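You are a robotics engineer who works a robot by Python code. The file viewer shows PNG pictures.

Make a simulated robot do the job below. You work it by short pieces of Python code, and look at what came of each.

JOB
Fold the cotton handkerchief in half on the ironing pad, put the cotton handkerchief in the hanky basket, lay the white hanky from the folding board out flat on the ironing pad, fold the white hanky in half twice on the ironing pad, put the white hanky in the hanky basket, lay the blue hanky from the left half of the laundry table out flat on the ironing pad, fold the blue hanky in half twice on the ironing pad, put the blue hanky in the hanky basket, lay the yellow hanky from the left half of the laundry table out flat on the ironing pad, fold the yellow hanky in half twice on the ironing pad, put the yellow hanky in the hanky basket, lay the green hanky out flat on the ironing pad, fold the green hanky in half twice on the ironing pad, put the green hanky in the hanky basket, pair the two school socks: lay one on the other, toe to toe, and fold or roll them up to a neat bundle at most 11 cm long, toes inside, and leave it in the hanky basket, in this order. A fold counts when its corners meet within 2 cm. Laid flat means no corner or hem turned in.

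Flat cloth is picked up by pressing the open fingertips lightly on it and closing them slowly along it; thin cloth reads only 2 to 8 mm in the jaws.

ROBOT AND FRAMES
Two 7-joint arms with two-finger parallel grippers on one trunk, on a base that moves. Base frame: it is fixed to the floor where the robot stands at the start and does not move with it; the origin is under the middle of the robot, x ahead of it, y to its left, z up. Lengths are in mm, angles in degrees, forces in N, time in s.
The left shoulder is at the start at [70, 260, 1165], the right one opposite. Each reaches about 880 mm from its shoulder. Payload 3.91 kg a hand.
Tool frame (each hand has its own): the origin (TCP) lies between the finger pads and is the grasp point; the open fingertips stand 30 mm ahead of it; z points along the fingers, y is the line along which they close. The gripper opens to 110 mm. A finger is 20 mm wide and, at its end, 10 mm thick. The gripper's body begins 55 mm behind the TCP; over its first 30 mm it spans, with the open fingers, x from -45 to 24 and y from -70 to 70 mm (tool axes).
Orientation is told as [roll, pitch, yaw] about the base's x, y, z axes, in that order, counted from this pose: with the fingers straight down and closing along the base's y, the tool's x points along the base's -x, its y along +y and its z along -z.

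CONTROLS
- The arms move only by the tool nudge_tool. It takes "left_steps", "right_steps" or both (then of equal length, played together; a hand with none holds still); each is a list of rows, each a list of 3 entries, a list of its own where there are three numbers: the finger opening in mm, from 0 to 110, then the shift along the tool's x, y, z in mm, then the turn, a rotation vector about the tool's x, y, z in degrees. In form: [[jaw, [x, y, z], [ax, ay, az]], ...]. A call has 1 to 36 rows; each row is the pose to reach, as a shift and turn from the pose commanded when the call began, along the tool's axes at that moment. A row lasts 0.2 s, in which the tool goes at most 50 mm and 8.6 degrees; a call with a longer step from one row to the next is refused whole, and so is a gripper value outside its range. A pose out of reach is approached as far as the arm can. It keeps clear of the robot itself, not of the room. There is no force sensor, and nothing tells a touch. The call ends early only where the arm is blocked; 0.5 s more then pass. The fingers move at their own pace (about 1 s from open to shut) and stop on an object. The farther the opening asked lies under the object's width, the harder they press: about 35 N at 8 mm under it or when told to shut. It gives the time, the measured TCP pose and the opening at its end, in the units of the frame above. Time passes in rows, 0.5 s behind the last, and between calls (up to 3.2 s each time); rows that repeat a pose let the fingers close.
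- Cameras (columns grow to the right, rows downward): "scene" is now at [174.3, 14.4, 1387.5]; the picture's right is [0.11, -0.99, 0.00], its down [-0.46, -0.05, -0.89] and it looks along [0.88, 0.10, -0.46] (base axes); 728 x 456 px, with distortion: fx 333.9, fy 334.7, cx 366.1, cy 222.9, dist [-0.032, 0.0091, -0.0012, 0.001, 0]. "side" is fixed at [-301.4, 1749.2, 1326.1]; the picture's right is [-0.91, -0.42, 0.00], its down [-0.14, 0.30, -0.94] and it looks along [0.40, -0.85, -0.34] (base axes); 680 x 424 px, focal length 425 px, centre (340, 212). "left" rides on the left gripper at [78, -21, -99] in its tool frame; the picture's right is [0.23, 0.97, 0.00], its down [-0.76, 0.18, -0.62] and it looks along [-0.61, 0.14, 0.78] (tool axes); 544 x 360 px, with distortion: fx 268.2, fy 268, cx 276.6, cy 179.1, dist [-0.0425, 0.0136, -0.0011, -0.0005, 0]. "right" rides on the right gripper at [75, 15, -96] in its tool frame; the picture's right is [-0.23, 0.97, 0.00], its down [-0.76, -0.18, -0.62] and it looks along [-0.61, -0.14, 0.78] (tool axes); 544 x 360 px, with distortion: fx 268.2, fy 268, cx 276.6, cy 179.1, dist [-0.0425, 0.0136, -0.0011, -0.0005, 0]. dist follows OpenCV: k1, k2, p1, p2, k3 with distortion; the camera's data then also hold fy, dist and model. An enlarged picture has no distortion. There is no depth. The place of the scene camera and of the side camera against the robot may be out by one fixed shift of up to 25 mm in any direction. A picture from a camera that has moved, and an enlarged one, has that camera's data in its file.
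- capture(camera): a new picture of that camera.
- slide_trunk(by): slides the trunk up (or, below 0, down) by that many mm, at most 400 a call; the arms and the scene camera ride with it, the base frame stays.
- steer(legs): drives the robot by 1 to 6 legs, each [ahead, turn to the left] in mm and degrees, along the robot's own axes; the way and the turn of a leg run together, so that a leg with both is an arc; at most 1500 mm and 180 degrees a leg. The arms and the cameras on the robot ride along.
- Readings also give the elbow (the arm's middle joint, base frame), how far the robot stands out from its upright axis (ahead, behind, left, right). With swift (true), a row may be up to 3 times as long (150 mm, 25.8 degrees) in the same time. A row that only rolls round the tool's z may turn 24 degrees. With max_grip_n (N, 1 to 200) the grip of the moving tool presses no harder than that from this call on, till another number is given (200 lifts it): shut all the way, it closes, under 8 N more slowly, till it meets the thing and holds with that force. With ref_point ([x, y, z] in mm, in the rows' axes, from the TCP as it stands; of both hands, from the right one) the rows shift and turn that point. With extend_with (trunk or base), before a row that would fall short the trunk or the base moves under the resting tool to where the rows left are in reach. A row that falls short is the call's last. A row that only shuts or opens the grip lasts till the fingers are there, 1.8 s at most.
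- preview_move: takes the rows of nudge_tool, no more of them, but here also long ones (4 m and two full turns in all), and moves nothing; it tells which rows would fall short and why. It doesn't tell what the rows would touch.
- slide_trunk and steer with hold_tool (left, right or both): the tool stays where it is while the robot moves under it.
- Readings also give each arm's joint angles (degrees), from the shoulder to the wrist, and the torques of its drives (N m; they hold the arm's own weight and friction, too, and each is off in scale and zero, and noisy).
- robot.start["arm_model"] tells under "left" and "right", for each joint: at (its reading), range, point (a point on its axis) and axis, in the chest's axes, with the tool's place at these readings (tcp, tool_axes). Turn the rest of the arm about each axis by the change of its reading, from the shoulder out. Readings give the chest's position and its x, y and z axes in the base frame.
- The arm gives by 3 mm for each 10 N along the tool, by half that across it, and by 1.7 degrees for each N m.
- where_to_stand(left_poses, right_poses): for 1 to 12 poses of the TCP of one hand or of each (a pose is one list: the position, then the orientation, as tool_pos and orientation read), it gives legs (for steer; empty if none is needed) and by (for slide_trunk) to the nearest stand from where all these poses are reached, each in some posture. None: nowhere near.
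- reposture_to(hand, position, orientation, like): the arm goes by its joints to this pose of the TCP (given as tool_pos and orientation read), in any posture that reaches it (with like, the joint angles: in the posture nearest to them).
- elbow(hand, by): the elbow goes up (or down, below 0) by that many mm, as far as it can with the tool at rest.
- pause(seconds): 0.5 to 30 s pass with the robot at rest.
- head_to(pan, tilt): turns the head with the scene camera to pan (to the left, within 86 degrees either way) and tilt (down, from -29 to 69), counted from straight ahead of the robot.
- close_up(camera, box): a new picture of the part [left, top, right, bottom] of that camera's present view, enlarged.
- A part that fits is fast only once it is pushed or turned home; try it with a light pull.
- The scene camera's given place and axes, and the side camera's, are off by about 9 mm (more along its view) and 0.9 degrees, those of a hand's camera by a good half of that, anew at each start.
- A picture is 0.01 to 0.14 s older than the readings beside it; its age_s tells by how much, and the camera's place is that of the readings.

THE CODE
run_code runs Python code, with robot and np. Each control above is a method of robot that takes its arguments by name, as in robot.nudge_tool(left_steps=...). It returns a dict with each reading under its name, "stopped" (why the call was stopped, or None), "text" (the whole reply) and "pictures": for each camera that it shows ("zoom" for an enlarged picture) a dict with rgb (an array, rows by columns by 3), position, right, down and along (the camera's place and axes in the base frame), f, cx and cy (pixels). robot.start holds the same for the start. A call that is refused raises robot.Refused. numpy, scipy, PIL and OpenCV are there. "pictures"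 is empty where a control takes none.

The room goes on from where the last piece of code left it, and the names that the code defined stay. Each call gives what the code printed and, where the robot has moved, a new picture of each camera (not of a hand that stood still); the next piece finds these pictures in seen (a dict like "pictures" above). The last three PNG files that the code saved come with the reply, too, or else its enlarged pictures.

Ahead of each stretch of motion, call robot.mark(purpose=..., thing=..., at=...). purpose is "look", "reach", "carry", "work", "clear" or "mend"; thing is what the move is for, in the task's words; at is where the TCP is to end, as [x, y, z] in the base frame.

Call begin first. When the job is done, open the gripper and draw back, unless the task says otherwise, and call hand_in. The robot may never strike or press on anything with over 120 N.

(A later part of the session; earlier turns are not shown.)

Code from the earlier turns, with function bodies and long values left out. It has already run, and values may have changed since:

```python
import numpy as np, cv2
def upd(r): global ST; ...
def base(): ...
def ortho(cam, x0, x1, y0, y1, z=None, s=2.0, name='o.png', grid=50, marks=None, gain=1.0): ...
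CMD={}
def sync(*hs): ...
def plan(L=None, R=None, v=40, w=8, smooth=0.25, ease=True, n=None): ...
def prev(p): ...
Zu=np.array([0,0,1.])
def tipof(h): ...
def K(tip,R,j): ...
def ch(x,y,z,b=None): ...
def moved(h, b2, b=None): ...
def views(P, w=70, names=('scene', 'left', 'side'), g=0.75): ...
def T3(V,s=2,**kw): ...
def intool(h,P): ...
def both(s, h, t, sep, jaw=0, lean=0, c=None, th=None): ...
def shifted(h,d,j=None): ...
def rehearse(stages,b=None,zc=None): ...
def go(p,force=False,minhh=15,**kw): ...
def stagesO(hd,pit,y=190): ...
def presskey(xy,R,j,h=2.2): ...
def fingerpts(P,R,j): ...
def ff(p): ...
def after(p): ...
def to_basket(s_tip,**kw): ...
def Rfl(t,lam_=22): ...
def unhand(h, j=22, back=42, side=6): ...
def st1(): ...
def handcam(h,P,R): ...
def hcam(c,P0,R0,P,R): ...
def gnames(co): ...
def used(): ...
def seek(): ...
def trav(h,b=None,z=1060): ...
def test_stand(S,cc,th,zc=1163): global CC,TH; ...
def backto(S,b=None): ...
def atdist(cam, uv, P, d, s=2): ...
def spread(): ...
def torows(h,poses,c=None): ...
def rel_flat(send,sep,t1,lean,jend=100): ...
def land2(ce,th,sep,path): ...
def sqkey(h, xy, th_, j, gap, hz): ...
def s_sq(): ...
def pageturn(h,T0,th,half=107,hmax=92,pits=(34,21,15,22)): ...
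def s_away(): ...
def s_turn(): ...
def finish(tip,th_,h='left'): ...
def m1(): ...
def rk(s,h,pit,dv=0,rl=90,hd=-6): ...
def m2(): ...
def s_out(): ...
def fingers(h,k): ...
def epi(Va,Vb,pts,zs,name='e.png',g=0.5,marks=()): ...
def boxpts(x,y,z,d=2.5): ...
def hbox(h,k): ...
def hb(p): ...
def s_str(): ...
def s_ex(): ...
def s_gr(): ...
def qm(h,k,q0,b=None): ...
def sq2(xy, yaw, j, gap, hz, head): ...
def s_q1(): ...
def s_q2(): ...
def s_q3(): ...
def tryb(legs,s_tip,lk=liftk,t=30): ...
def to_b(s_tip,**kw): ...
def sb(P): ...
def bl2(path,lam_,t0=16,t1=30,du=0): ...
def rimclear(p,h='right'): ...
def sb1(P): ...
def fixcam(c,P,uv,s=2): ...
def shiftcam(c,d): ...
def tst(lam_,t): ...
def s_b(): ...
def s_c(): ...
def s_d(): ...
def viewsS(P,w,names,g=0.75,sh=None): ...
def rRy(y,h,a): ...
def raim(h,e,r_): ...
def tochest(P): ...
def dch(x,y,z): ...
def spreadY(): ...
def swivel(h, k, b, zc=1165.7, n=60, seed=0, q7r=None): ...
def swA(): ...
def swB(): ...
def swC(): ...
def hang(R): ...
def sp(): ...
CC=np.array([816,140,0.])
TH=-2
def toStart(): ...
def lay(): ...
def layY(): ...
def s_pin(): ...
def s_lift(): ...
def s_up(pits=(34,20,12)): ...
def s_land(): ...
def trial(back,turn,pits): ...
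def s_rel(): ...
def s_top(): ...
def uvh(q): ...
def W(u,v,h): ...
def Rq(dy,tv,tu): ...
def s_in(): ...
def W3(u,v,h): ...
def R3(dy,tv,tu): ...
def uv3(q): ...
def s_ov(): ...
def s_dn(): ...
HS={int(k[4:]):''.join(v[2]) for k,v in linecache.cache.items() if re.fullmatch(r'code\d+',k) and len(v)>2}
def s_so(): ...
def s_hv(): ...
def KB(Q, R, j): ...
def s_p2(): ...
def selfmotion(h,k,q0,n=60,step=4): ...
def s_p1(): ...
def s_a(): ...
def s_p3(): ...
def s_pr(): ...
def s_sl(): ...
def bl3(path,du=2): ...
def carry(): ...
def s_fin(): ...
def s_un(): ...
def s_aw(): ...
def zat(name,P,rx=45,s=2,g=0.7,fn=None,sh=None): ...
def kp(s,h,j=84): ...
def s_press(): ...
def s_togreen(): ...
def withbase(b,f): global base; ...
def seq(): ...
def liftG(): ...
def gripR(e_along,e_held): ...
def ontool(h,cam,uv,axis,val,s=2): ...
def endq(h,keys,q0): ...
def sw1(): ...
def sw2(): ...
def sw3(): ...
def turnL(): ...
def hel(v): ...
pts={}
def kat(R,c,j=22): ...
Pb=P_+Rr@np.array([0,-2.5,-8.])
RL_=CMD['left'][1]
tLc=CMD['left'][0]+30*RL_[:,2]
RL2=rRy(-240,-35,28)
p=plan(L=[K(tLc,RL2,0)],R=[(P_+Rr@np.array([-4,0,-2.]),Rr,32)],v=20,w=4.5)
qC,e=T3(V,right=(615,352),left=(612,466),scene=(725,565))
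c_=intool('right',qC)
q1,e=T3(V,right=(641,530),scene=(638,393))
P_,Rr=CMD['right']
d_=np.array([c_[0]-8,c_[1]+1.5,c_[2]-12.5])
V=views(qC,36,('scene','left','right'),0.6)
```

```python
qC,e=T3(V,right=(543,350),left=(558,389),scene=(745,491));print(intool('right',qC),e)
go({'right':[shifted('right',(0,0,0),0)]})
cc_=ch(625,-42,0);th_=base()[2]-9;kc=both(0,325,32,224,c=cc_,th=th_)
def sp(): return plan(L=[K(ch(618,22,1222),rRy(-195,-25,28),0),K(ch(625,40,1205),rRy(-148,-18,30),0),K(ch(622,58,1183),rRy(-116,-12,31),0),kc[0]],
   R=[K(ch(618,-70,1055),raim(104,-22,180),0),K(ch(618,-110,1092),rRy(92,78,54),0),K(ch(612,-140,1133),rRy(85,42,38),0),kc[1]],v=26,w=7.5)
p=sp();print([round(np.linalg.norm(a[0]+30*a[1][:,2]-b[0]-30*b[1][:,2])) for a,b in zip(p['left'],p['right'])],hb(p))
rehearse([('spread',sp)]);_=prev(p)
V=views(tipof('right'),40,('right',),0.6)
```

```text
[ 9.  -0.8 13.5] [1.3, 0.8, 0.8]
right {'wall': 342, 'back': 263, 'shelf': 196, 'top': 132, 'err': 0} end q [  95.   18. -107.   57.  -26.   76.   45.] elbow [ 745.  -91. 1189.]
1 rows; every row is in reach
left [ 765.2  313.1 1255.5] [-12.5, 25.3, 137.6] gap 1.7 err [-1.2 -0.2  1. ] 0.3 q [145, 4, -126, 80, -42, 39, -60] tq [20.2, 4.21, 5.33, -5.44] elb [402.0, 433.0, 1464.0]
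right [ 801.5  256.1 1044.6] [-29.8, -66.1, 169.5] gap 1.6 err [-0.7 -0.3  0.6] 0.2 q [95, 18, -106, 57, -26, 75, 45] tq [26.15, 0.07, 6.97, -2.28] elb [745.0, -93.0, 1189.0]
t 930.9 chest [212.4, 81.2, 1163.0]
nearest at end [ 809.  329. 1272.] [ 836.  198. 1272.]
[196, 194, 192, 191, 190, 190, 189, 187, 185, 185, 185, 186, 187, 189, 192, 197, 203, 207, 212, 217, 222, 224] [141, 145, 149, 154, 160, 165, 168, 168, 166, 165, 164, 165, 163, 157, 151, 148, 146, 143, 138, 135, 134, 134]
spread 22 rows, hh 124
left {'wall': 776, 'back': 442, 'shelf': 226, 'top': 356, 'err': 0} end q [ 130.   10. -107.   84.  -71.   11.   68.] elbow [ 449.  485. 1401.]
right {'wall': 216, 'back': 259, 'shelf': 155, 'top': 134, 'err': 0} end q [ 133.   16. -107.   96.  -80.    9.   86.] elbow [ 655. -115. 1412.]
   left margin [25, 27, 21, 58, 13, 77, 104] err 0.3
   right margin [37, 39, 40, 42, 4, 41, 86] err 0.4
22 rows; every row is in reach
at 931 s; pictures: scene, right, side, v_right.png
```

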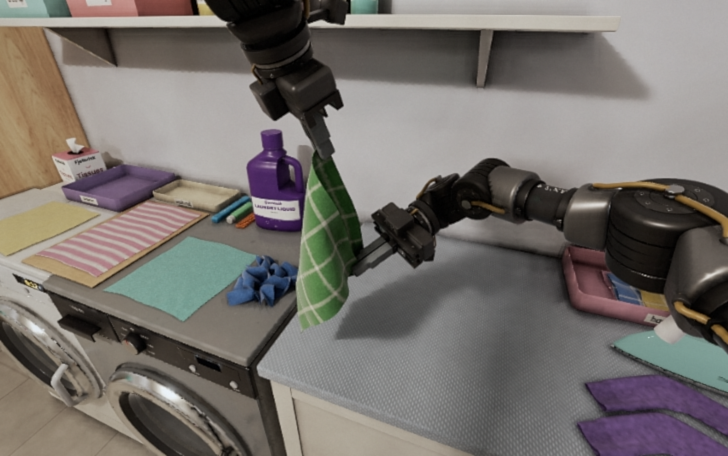

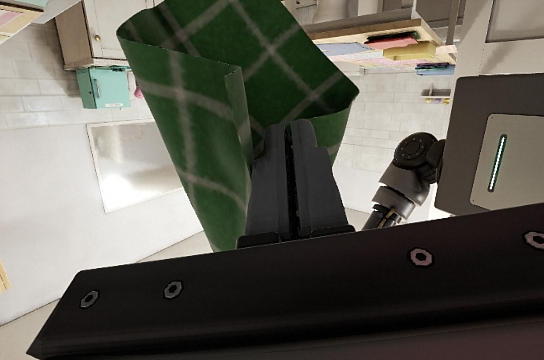

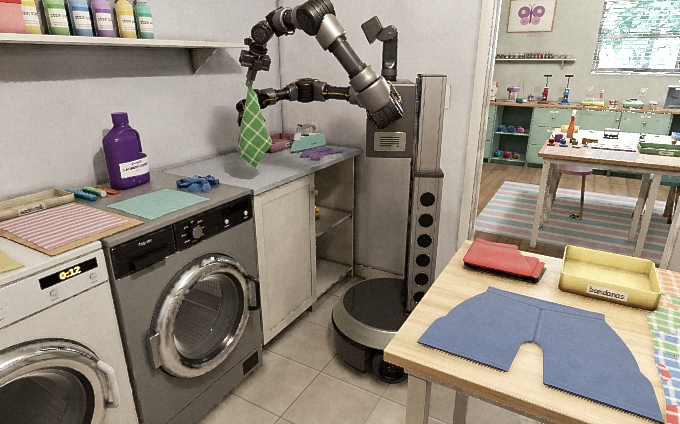

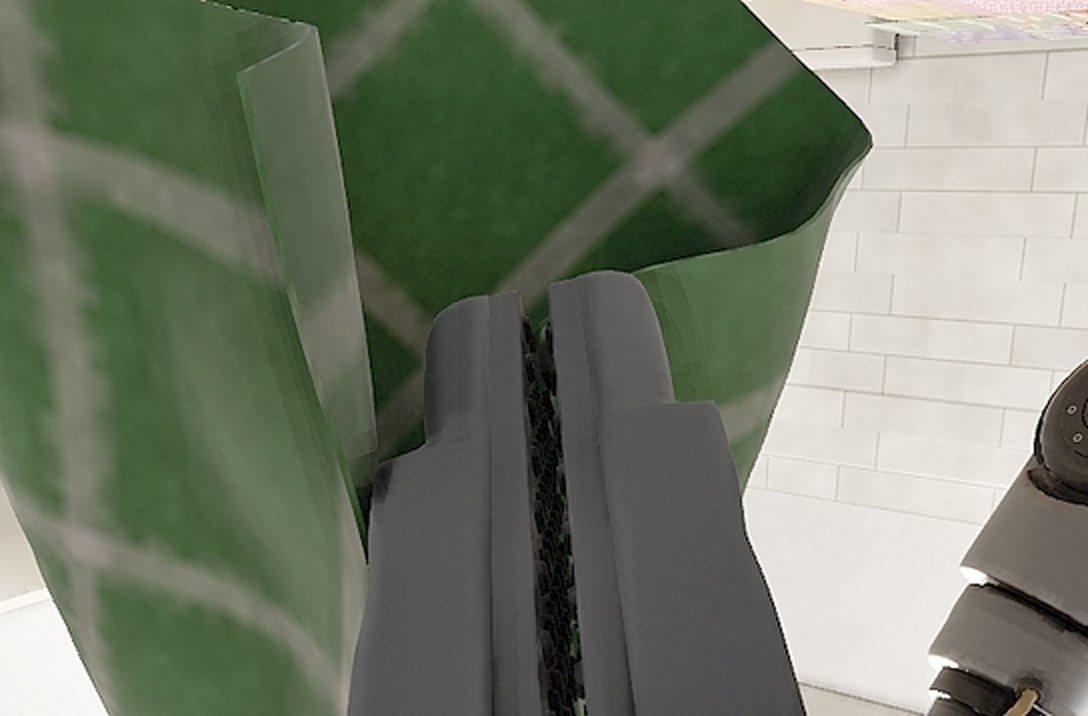

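```python
p=sp()
robot.mark(purpose='work',thing='green hanky: spread it',at=[float(x) for x in kc[0][0].round(0)])
go(p)
V=views(cc_+Zu*1055,160,('scene','side'),0.75)
```

```text
left {'wall': 776, 'back': 442, 'shelf': 226, 'top': 356, 'err': 0} end q [ 130.   10. -107.   84.  -71.   11.   68.] elbow [ 449.  485. 1401.]
right {'wall': 216, 'back': 259, 'shelf': 155, 'top': 134, 'err': 0} end q [ 133.   16. -107.   96.  -80.    9.   86.] elbow [ 655. -115. 1412.]
22 rows; every row is in reach
left [ 773.1  366.8 1191.3] [32.1, 0.1, -78.2] gap 1.7 err [-1.2 -1.1  0.9] 0.3 q [130, 10, -106, 84, -72, 11, 68] tq [23.4, 2.95, 6.81, -3.87] elb [449.0, 486.0, 1400.0]
right [ 818.8  147.8 1191.2] [-31.9, 0.0, 101.4] gap 1.7 err [-0.4 -0.7  0.8] 0.2 q [139, 14, -117, 98, -70, 14, 89] tq [18.54, 0.95, 5.18, -5.52] elb [630.0, -112.0, 1437.0]
t 936.1 chest [212.5, 80.8, 1163.0]
at 937 s; pictures: scene, right, left, side, v_scene.png, v_side.png
```

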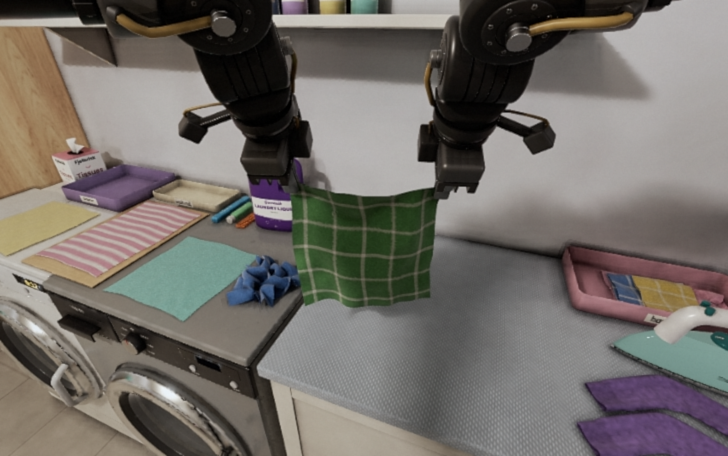

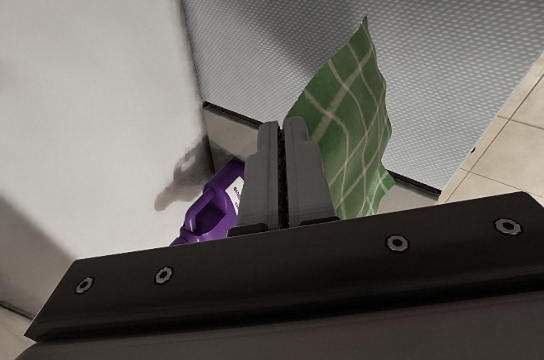

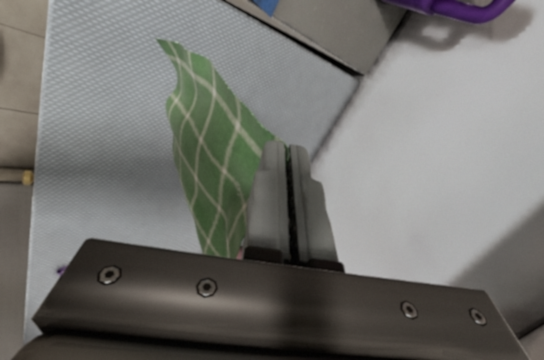

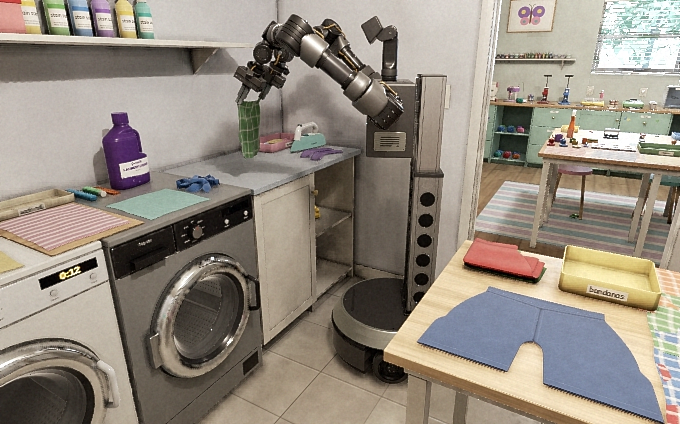

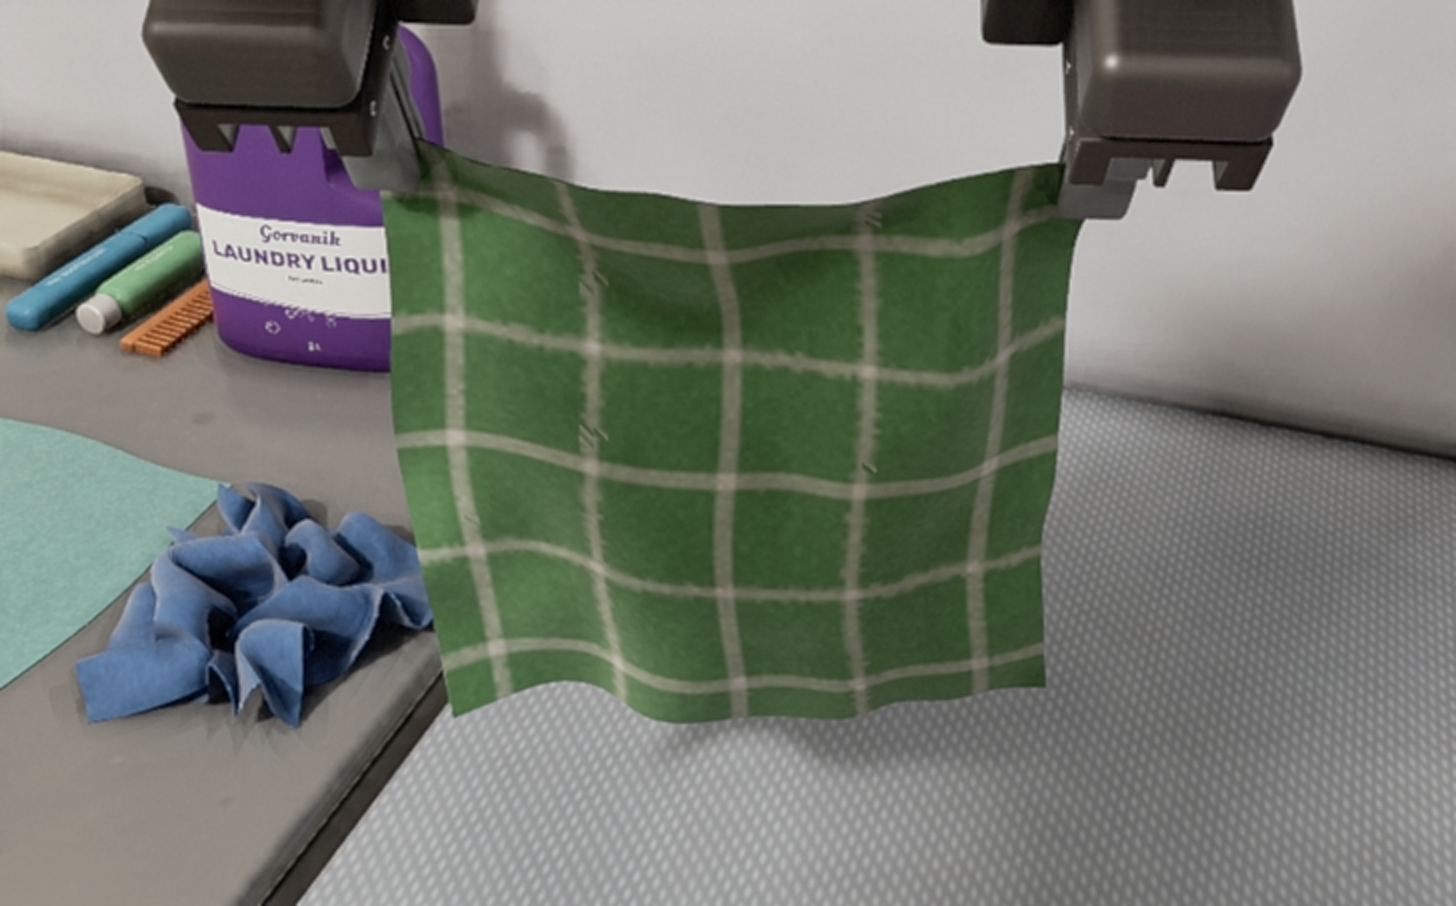

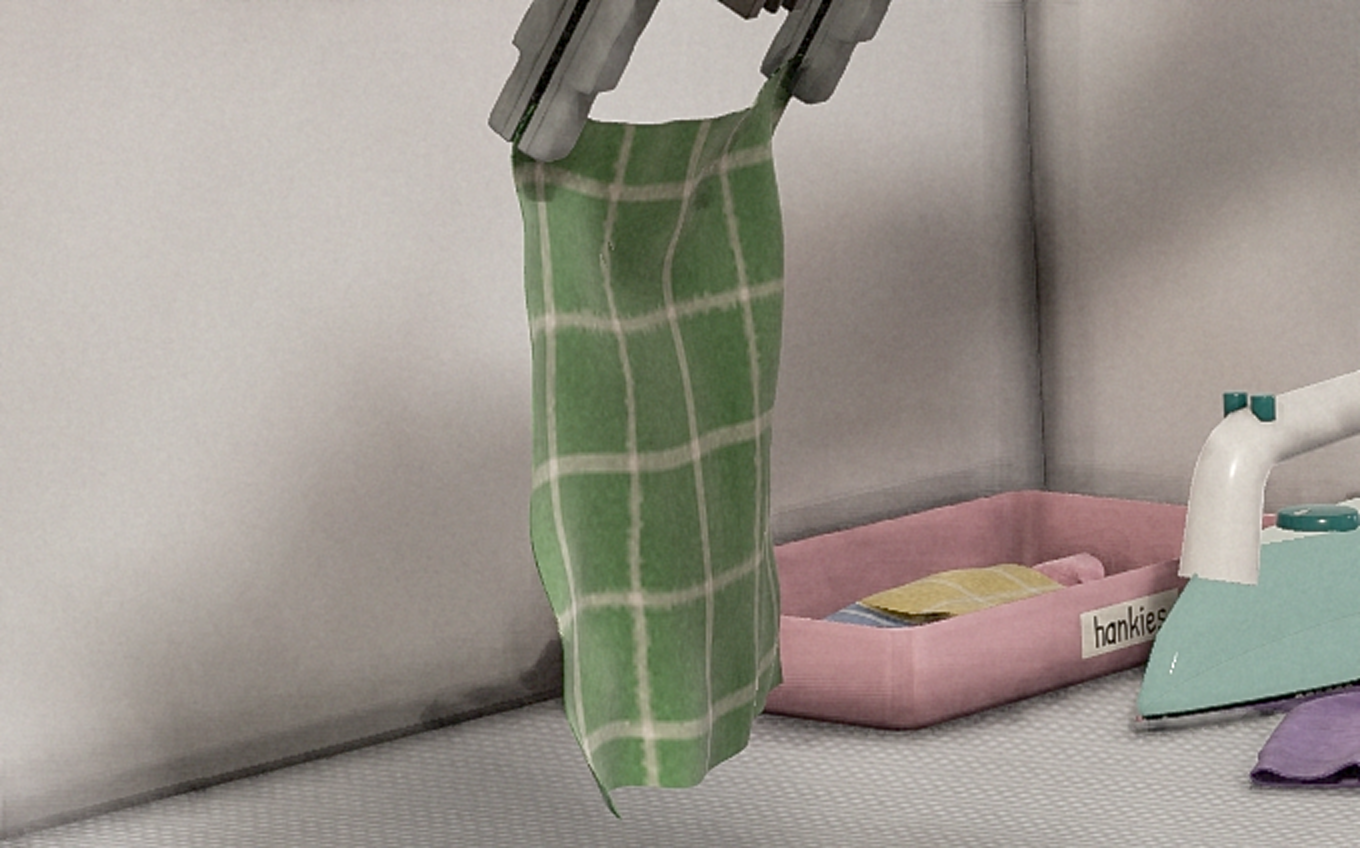

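```python
print(T3(V,scene=(454,717),side=(620,820)),T3(V,scene=(1045,686),side=(781,684)),T3(V,scene=(740,718),side=(705,775)))
b_=np.array([212,81,7.])
robot.mark(purpose='carry',thing='green hanky',at=[float(x) for x in moved('left',b_)[0].round(0)])
r=upd(robot.steer(legs=[[0,float(7-base()[2])]]));sync();print(r['stopped'],base())
upd(robot.head_to(pan=0,tilt=42))
print(tipof('left').round(0),tipof('right').round(0),CC,TH)
rehearse([('lay',layY),('rel',lambda:rel_flat(-104,232,36,5,76))])
V=views((tipof('left')+tipof('right'))/2-Zu*130,170,('scene','side'))
```

```text
(array([778.1, 362.7, 934.3]), [0.0, 0.0]) (array([862.4, 143. , 934.1]), [1.9, 1.9]) (array([817.8, 258. , 925.5]), [0.5, 0.5])
None [212.6         82.1          6.66732508]
[ 842.  225. 1166.] [8.330e+02 1.000e+00 1.166e+03] [816. 140.   0.] -2
lay 28 rows, hh 124
left {'wall': 700, 'back': 229, 'shelf': 118, 'top': 68, 'err': 0} end q [  88.   25. -101.  126.  -76.  -44.   87.] elbow [ 589.  521. 1145.]
right {'wall': 251, 'back': 219, 'shelf': 110, 'top': 60, 'err': 0} end q [ 108.   -2. -130.  130.  -71.  -39.  139.] elbow [ 670.  -91. 1262.]
   left margin [41, 9, 6, 17, 8, 71, 85] err 0.3
   right margin [32, 21, 16, 14, 13, 76, 33] err 0.3
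rel 11 rows, hh 157
right {'wall': 231, 'back': 365, 'shelf': 249, 'top': 62, 'err': 0} end q [ 113.   15. -122.   92.  -60.   17.   85.] elbow [ 667. -204. 1292.]
left {'wall': 749, 'back': 377, 'shelf': 248, 'top': 73, 'err': 0} end q [ 99.  13. -99.  71. -81.  10.  50.] elbow [ 614.  444. 1219.]
   right margin [56, 21, 16, 8, 12, 74, 30] err 0.3
   left margin [71, 36, 46, 15, 3, 71, 85] err 0.5
at 941 s; pictures: scene, right, left, side, v_scene.png, v_side.png
```

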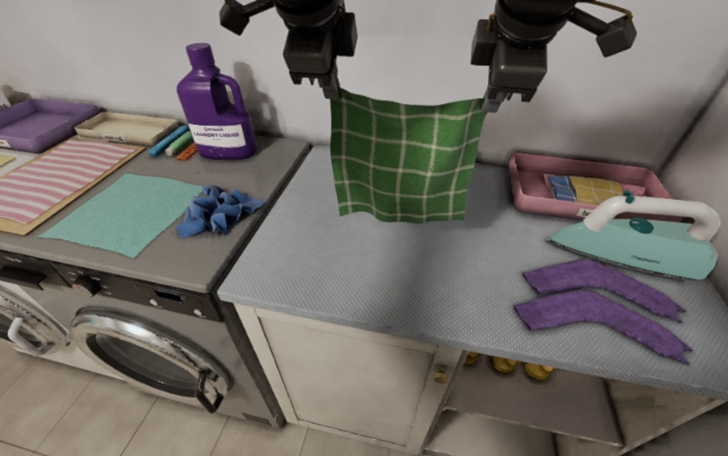

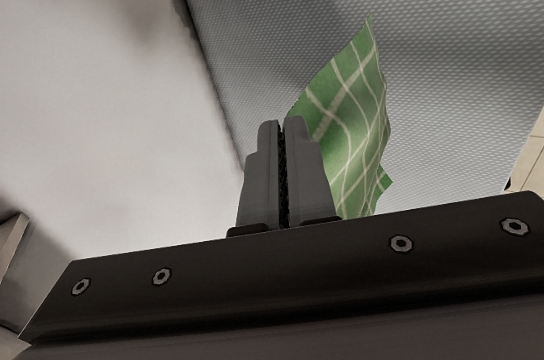

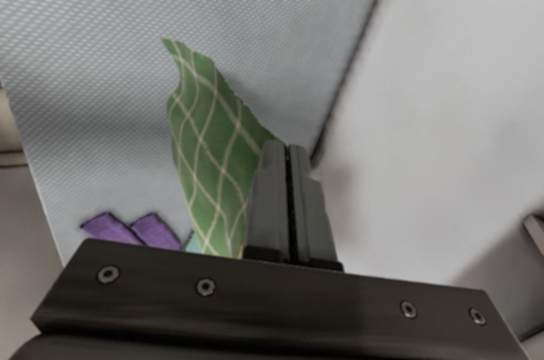

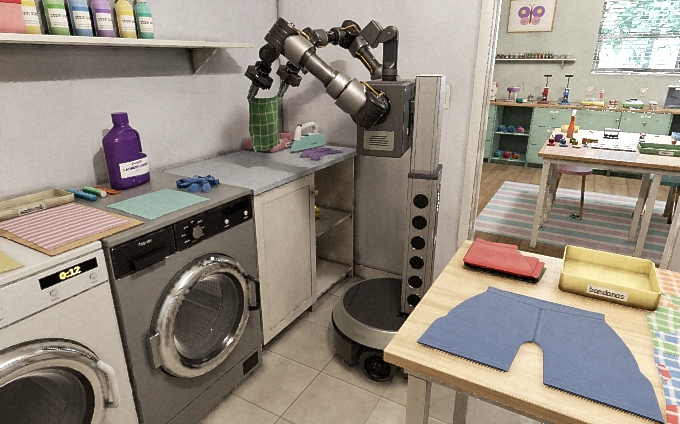

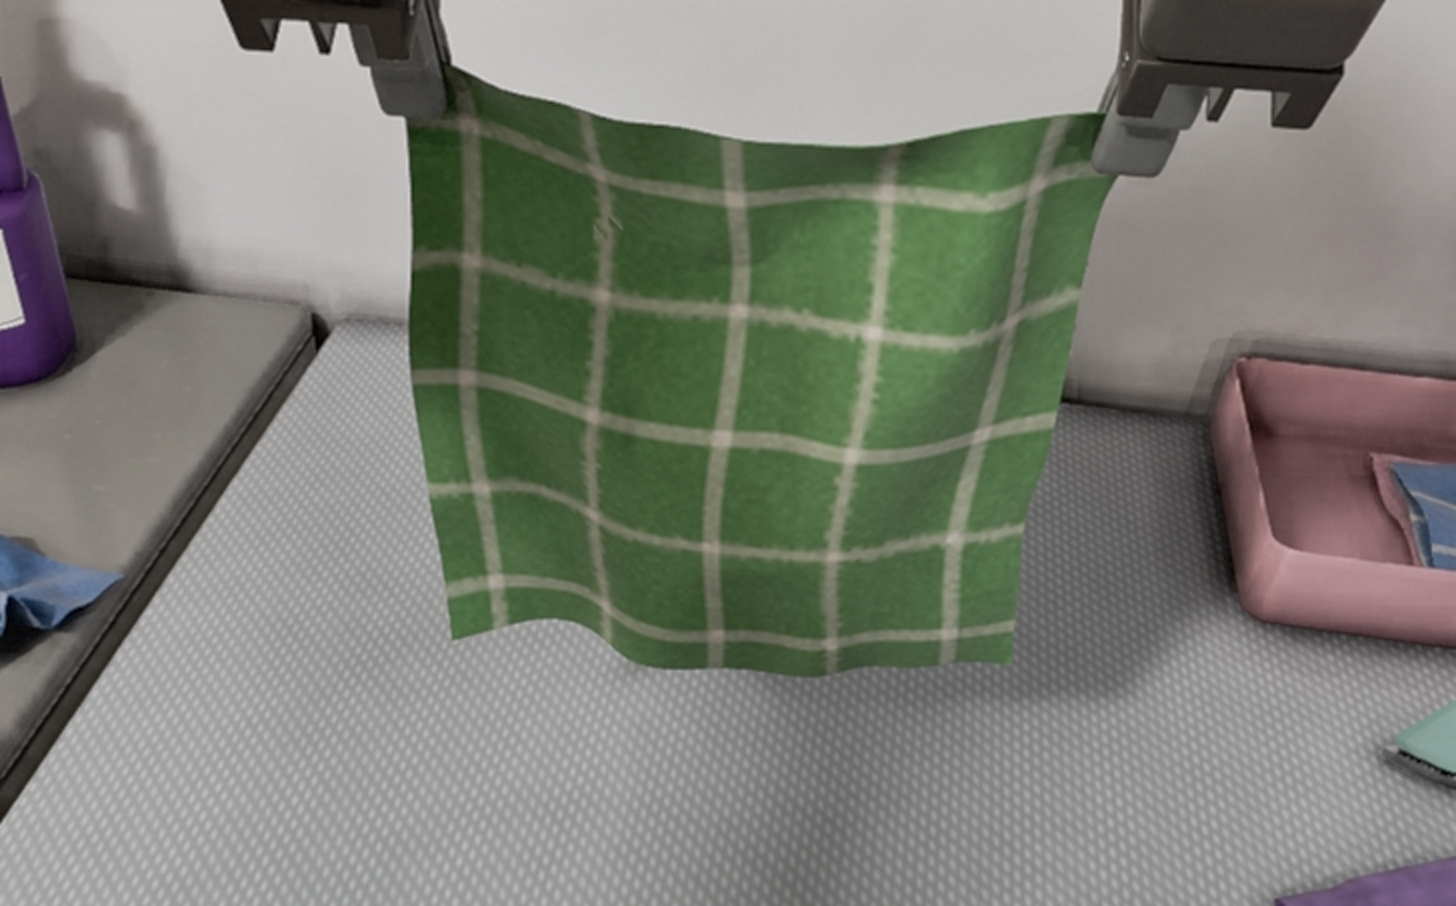

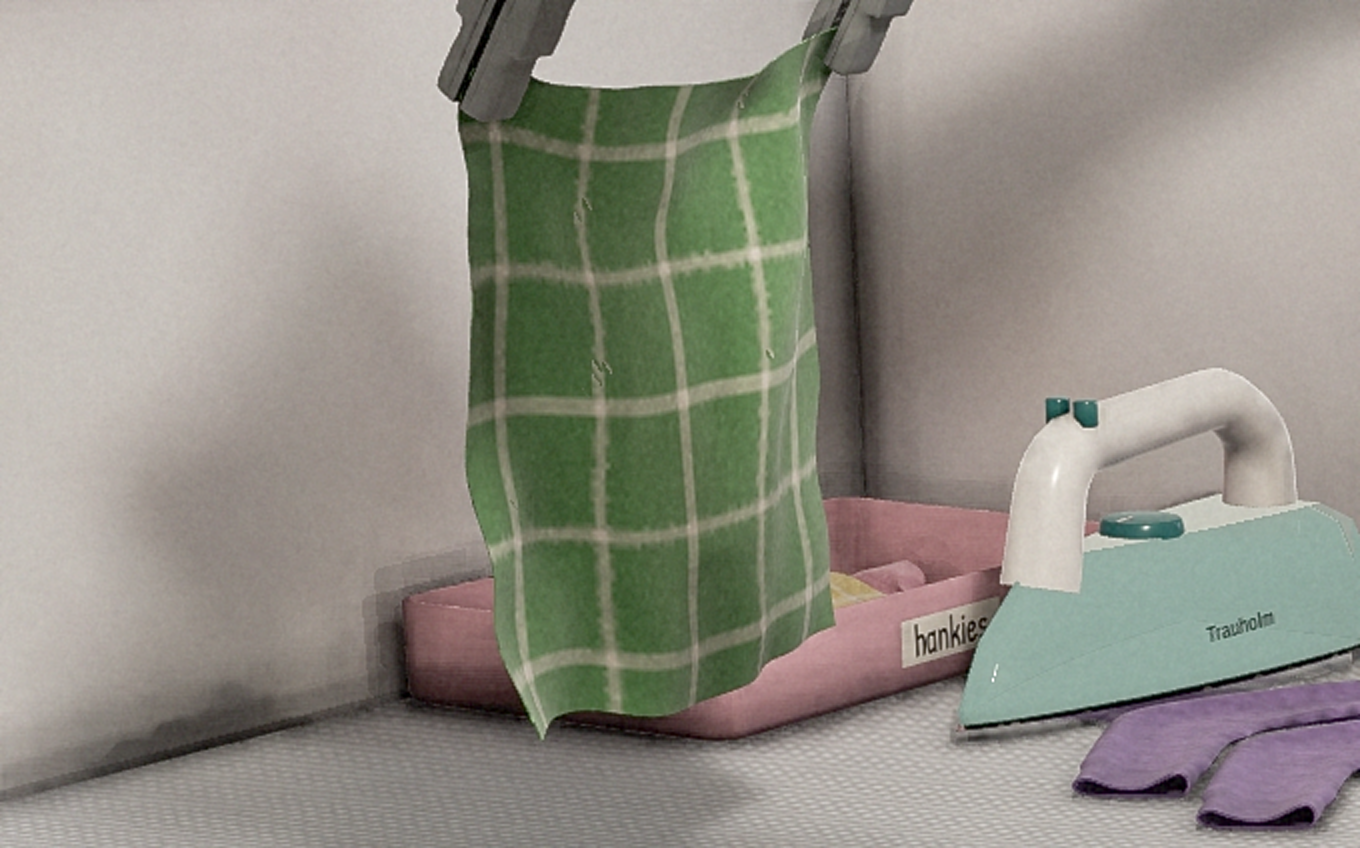

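```python
p=layY()
robot.mark(purpose='carry',thing='green hanky: lay it flat on the pad',at=[float(x) for x in p['left'][-1][0].round(0)])
go(p)
V=views(np.array([815,140,845.]),150,('scene','side'),g=0.7)
```

```text
left {'wall': 700, 'back': 229, 'shelf': 118, 'top': 68, 'err': 0} end q [  88.   25. -101.  126.  -76.  -44.   87.] elbow [ 589.  521. 1145.]
right {'wall': 251, 'back': 219, 'shelf': 110, 'top': 60, 'err': 0} end q [ 108.   -2. -130.  130.  -71.  -39.  139.] elbow [ 670.  -91. 1262.]
28 rows; every row is in reach
left [698.2 262.4 877.3] [35.7, -3.8, -95.0] gap 1.7 err [-0.4 -0.4  0.1] 0.5 q [98, 22, -114, 126, -64, -42, 89] tq [21.54, 1.46, 7.36, 0.75] elb [596.0, 504.0, 1197.0]
right [690.1  25.2 876.9] [-35.9, -4.1, 91.1] gap 1.7 err [-0.3 -0.5 -0.3] 0.3 q [108, -1, -129, 130, -72, -39, 139] tq [19.29, 1.56, 4.23, -0.78] elb [672.0, -96.0, 1259.0]
t 947.3 chest [212.5, 81.2, 1162.4]
at 947 s; pictures: scene, right, left, side, v_scene.png, v_side.png
```

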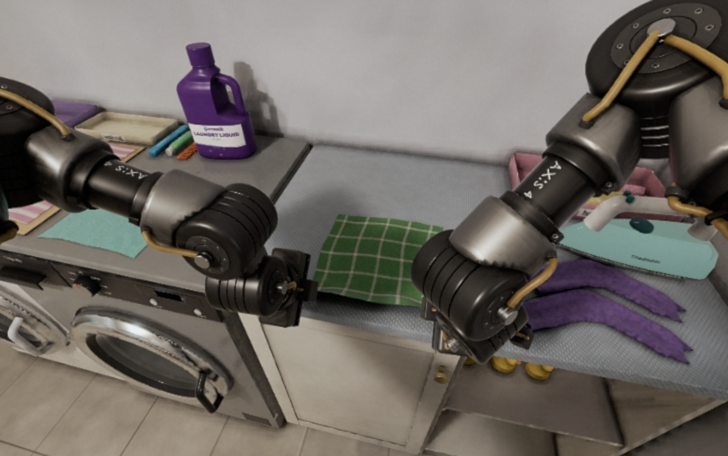

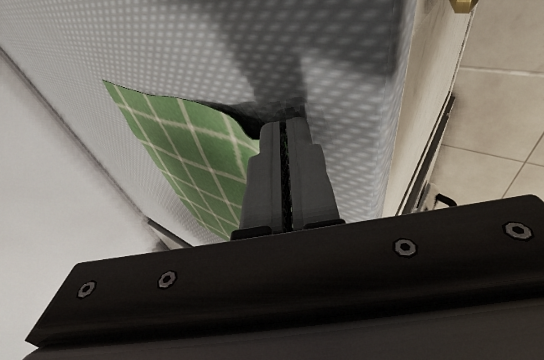

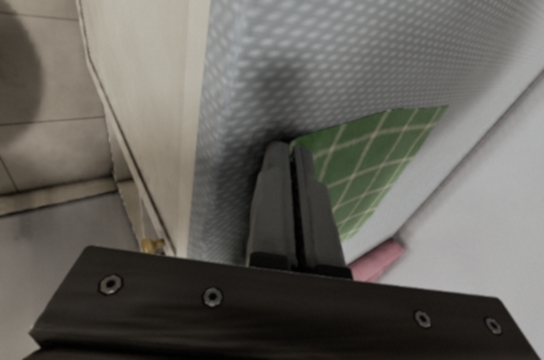

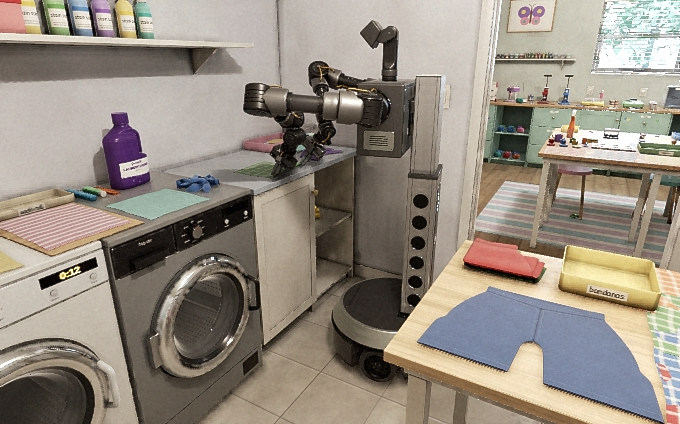

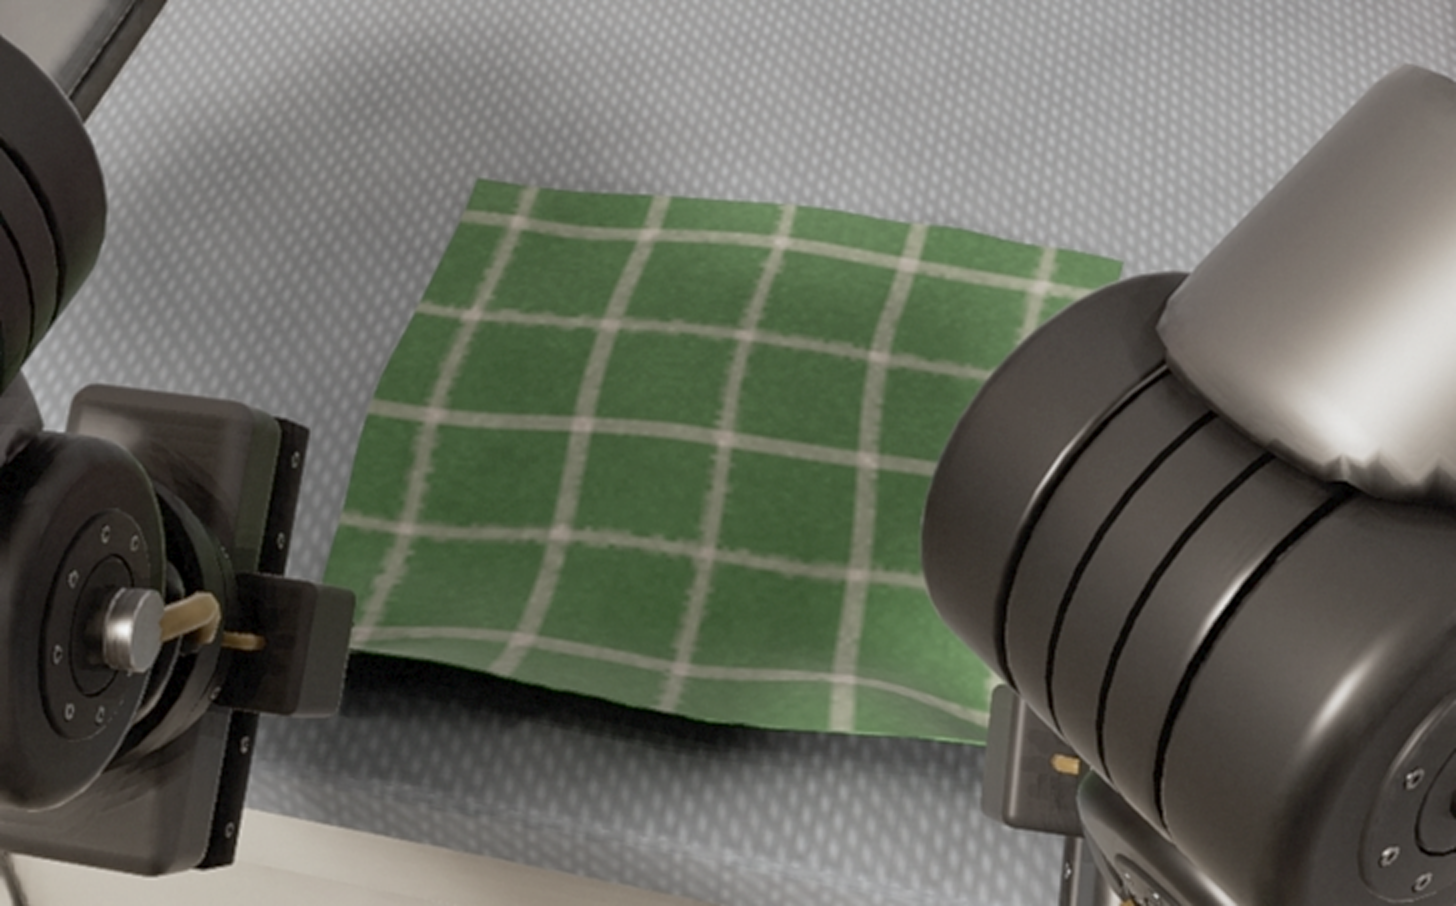

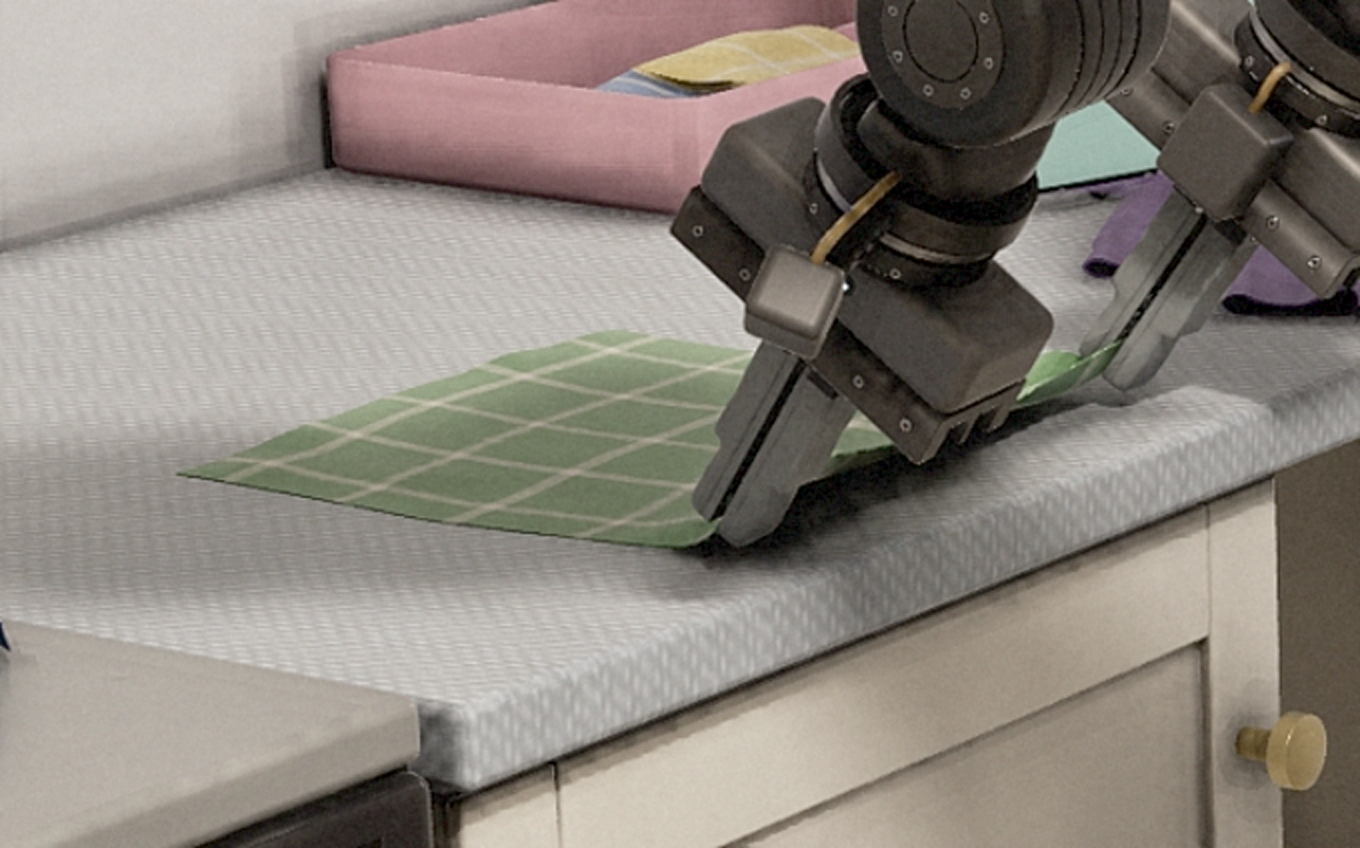

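```python
p=rel_flat(-104,232,36,5,76)
robot.mark(purpose='clear',thing='green hanky',at=[float(x) for x in p['left'][-1][0].round(0)])
go(p)
V=views(np.array([815,140,845.]),150,('scene','side'),g=0.7)
_=ortho(V['scene'],670,970,-10,290,z=842,s=3,name='o.png',gain=1.3)
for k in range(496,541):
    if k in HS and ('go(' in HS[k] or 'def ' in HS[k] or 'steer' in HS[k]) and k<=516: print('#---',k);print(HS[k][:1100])
```

```text
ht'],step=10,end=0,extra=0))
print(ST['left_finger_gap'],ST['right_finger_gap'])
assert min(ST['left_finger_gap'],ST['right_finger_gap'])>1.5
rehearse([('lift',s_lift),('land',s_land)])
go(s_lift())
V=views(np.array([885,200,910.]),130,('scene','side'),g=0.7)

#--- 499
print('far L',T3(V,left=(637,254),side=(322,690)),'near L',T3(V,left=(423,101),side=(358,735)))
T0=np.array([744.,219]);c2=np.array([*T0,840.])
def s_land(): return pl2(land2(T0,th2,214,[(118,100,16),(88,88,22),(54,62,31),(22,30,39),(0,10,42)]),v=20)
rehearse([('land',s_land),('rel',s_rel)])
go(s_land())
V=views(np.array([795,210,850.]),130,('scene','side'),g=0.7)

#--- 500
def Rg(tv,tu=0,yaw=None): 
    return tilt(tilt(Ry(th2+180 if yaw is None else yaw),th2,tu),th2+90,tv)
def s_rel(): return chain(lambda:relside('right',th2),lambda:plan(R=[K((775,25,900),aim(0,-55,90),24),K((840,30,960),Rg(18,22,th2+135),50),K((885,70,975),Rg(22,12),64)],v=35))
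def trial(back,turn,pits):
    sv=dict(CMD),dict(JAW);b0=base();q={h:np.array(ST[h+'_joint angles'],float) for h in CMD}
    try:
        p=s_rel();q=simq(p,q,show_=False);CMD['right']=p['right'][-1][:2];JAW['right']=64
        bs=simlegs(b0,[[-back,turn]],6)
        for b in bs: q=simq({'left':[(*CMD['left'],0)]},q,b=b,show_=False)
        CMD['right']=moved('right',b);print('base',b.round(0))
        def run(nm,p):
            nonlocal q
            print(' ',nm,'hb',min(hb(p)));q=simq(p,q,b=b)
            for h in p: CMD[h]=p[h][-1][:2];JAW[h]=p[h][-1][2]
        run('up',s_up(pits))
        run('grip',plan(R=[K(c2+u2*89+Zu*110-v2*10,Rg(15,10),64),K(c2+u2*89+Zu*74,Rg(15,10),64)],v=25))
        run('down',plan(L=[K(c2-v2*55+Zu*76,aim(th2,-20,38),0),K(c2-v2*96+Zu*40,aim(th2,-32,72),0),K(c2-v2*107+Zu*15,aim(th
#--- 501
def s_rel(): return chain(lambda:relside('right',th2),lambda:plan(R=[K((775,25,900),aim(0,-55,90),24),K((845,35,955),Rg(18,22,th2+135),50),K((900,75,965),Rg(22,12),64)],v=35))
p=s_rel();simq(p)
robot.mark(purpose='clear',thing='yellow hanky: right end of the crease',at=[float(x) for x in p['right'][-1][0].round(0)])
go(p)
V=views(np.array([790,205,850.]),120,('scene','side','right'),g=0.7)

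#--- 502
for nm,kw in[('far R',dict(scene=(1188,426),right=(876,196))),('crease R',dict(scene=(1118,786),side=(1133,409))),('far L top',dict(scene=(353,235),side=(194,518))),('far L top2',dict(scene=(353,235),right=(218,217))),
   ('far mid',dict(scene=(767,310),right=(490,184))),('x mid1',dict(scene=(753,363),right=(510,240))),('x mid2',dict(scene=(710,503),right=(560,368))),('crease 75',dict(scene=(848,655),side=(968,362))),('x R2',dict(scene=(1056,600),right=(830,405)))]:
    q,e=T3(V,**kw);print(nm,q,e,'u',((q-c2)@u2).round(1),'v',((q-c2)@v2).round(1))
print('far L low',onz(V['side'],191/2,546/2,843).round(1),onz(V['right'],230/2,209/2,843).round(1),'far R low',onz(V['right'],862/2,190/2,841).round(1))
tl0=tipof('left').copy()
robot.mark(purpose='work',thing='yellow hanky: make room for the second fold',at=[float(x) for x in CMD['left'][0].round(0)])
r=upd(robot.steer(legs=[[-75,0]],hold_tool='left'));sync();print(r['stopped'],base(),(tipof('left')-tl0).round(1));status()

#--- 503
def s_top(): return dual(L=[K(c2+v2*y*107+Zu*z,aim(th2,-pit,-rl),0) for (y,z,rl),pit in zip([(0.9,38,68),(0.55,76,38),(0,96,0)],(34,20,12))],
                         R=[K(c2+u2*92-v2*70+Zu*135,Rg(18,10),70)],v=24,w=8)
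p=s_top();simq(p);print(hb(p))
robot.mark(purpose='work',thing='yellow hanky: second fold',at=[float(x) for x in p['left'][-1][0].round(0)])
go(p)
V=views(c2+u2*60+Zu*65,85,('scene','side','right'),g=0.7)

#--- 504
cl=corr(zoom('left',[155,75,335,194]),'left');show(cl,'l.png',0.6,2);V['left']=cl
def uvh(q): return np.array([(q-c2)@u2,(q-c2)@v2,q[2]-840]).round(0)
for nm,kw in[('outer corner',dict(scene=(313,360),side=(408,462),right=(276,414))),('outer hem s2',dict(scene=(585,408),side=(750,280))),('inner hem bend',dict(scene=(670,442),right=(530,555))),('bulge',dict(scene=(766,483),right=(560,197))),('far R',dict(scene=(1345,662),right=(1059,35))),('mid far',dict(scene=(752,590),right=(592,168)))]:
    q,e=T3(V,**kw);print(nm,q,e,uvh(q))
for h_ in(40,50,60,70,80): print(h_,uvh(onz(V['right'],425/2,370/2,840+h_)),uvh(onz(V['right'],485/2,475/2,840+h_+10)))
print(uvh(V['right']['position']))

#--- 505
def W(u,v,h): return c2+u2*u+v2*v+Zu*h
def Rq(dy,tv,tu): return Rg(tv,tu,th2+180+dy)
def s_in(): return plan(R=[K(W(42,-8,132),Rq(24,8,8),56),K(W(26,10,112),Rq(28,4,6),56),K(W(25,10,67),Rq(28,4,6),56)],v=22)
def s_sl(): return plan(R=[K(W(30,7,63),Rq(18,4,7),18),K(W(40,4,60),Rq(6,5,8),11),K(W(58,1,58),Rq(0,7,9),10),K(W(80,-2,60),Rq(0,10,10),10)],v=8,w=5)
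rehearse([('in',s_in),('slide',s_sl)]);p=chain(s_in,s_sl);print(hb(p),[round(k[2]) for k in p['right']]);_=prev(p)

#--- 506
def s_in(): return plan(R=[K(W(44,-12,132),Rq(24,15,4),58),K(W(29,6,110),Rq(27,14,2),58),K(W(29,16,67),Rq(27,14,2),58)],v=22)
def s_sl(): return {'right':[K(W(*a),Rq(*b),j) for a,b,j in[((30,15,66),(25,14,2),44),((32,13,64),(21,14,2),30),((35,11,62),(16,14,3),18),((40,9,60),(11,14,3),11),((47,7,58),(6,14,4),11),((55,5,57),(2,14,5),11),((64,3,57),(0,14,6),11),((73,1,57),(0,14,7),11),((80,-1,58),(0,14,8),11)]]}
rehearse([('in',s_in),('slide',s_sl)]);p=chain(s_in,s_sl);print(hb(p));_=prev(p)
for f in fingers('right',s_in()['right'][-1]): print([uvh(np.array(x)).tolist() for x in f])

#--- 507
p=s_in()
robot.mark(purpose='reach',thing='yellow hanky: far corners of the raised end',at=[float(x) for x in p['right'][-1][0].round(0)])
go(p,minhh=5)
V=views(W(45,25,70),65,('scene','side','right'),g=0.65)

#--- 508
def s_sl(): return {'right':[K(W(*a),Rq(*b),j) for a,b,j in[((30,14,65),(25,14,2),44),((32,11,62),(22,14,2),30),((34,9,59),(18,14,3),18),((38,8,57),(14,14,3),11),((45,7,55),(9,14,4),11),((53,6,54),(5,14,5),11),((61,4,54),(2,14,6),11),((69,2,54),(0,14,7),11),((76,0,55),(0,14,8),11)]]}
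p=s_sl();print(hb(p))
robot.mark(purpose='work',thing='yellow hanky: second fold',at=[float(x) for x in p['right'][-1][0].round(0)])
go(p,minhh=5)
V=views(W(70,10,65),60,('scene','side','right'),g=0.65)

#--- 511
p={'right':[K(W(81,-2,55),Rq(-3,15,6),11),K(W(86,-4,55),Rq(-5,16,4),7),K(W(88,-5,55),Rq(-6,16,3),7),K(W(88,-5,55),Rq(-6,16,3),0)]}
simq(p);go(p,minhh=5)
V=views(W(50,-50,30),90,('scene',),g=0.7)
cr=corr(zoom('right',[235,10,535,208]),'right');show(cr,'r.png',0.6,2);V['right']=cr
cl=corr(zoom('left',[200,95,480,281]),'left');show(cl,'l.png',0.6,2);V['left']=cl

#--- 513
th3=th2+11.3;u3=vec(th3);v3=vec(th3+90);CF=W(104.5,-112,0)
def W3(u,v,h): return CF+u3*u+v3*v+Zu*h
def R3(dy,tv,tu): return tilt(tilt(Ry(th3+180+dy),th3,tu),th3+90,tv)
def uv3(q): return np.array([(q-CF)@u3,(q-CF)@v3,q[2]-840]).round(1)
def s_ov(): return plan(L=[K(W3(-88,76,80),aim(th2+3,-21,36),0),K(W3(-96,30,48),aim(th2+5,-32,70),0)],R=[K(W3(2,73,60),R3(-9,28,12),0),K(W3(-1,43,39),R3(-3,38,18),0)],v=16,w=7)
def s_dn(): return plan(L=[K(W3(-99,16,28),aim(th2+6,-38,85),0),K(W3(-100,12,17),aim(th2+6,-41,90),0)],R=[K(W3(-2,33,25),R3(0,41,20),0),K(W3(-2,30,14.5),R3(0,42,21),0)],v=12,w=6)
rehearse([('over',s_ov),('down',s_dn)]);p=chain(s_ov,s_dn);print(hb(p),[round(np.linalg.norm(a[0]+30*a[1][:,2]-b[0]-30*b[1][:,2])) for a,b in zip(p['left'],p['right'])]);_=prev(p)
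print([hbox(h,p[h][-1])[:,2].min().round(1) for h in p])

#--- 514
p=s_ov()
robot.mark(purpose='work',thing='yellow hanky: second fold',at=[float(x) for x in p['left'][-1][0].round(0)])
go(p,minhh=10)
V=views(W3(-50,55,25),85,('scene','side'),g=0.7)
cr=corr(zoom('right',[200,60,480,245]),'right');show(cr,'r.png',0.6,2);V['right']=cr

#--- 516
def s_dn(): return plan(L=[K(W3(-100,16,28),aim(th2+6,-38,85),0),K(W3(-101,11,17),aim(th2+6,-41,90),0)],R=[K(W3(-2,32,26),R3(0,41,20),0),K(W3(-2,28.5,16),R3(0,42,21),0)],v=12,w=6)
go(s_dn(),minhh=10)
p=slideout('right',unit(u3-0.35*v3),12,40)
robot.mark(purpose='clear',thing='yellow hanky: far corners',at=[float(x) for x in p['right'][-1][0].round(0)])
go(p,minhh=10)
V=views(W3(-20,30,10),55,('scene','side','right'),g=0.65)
at 950 s; pictures: scene, right, left, side, v_scene.png, v_side.png, o.png
```

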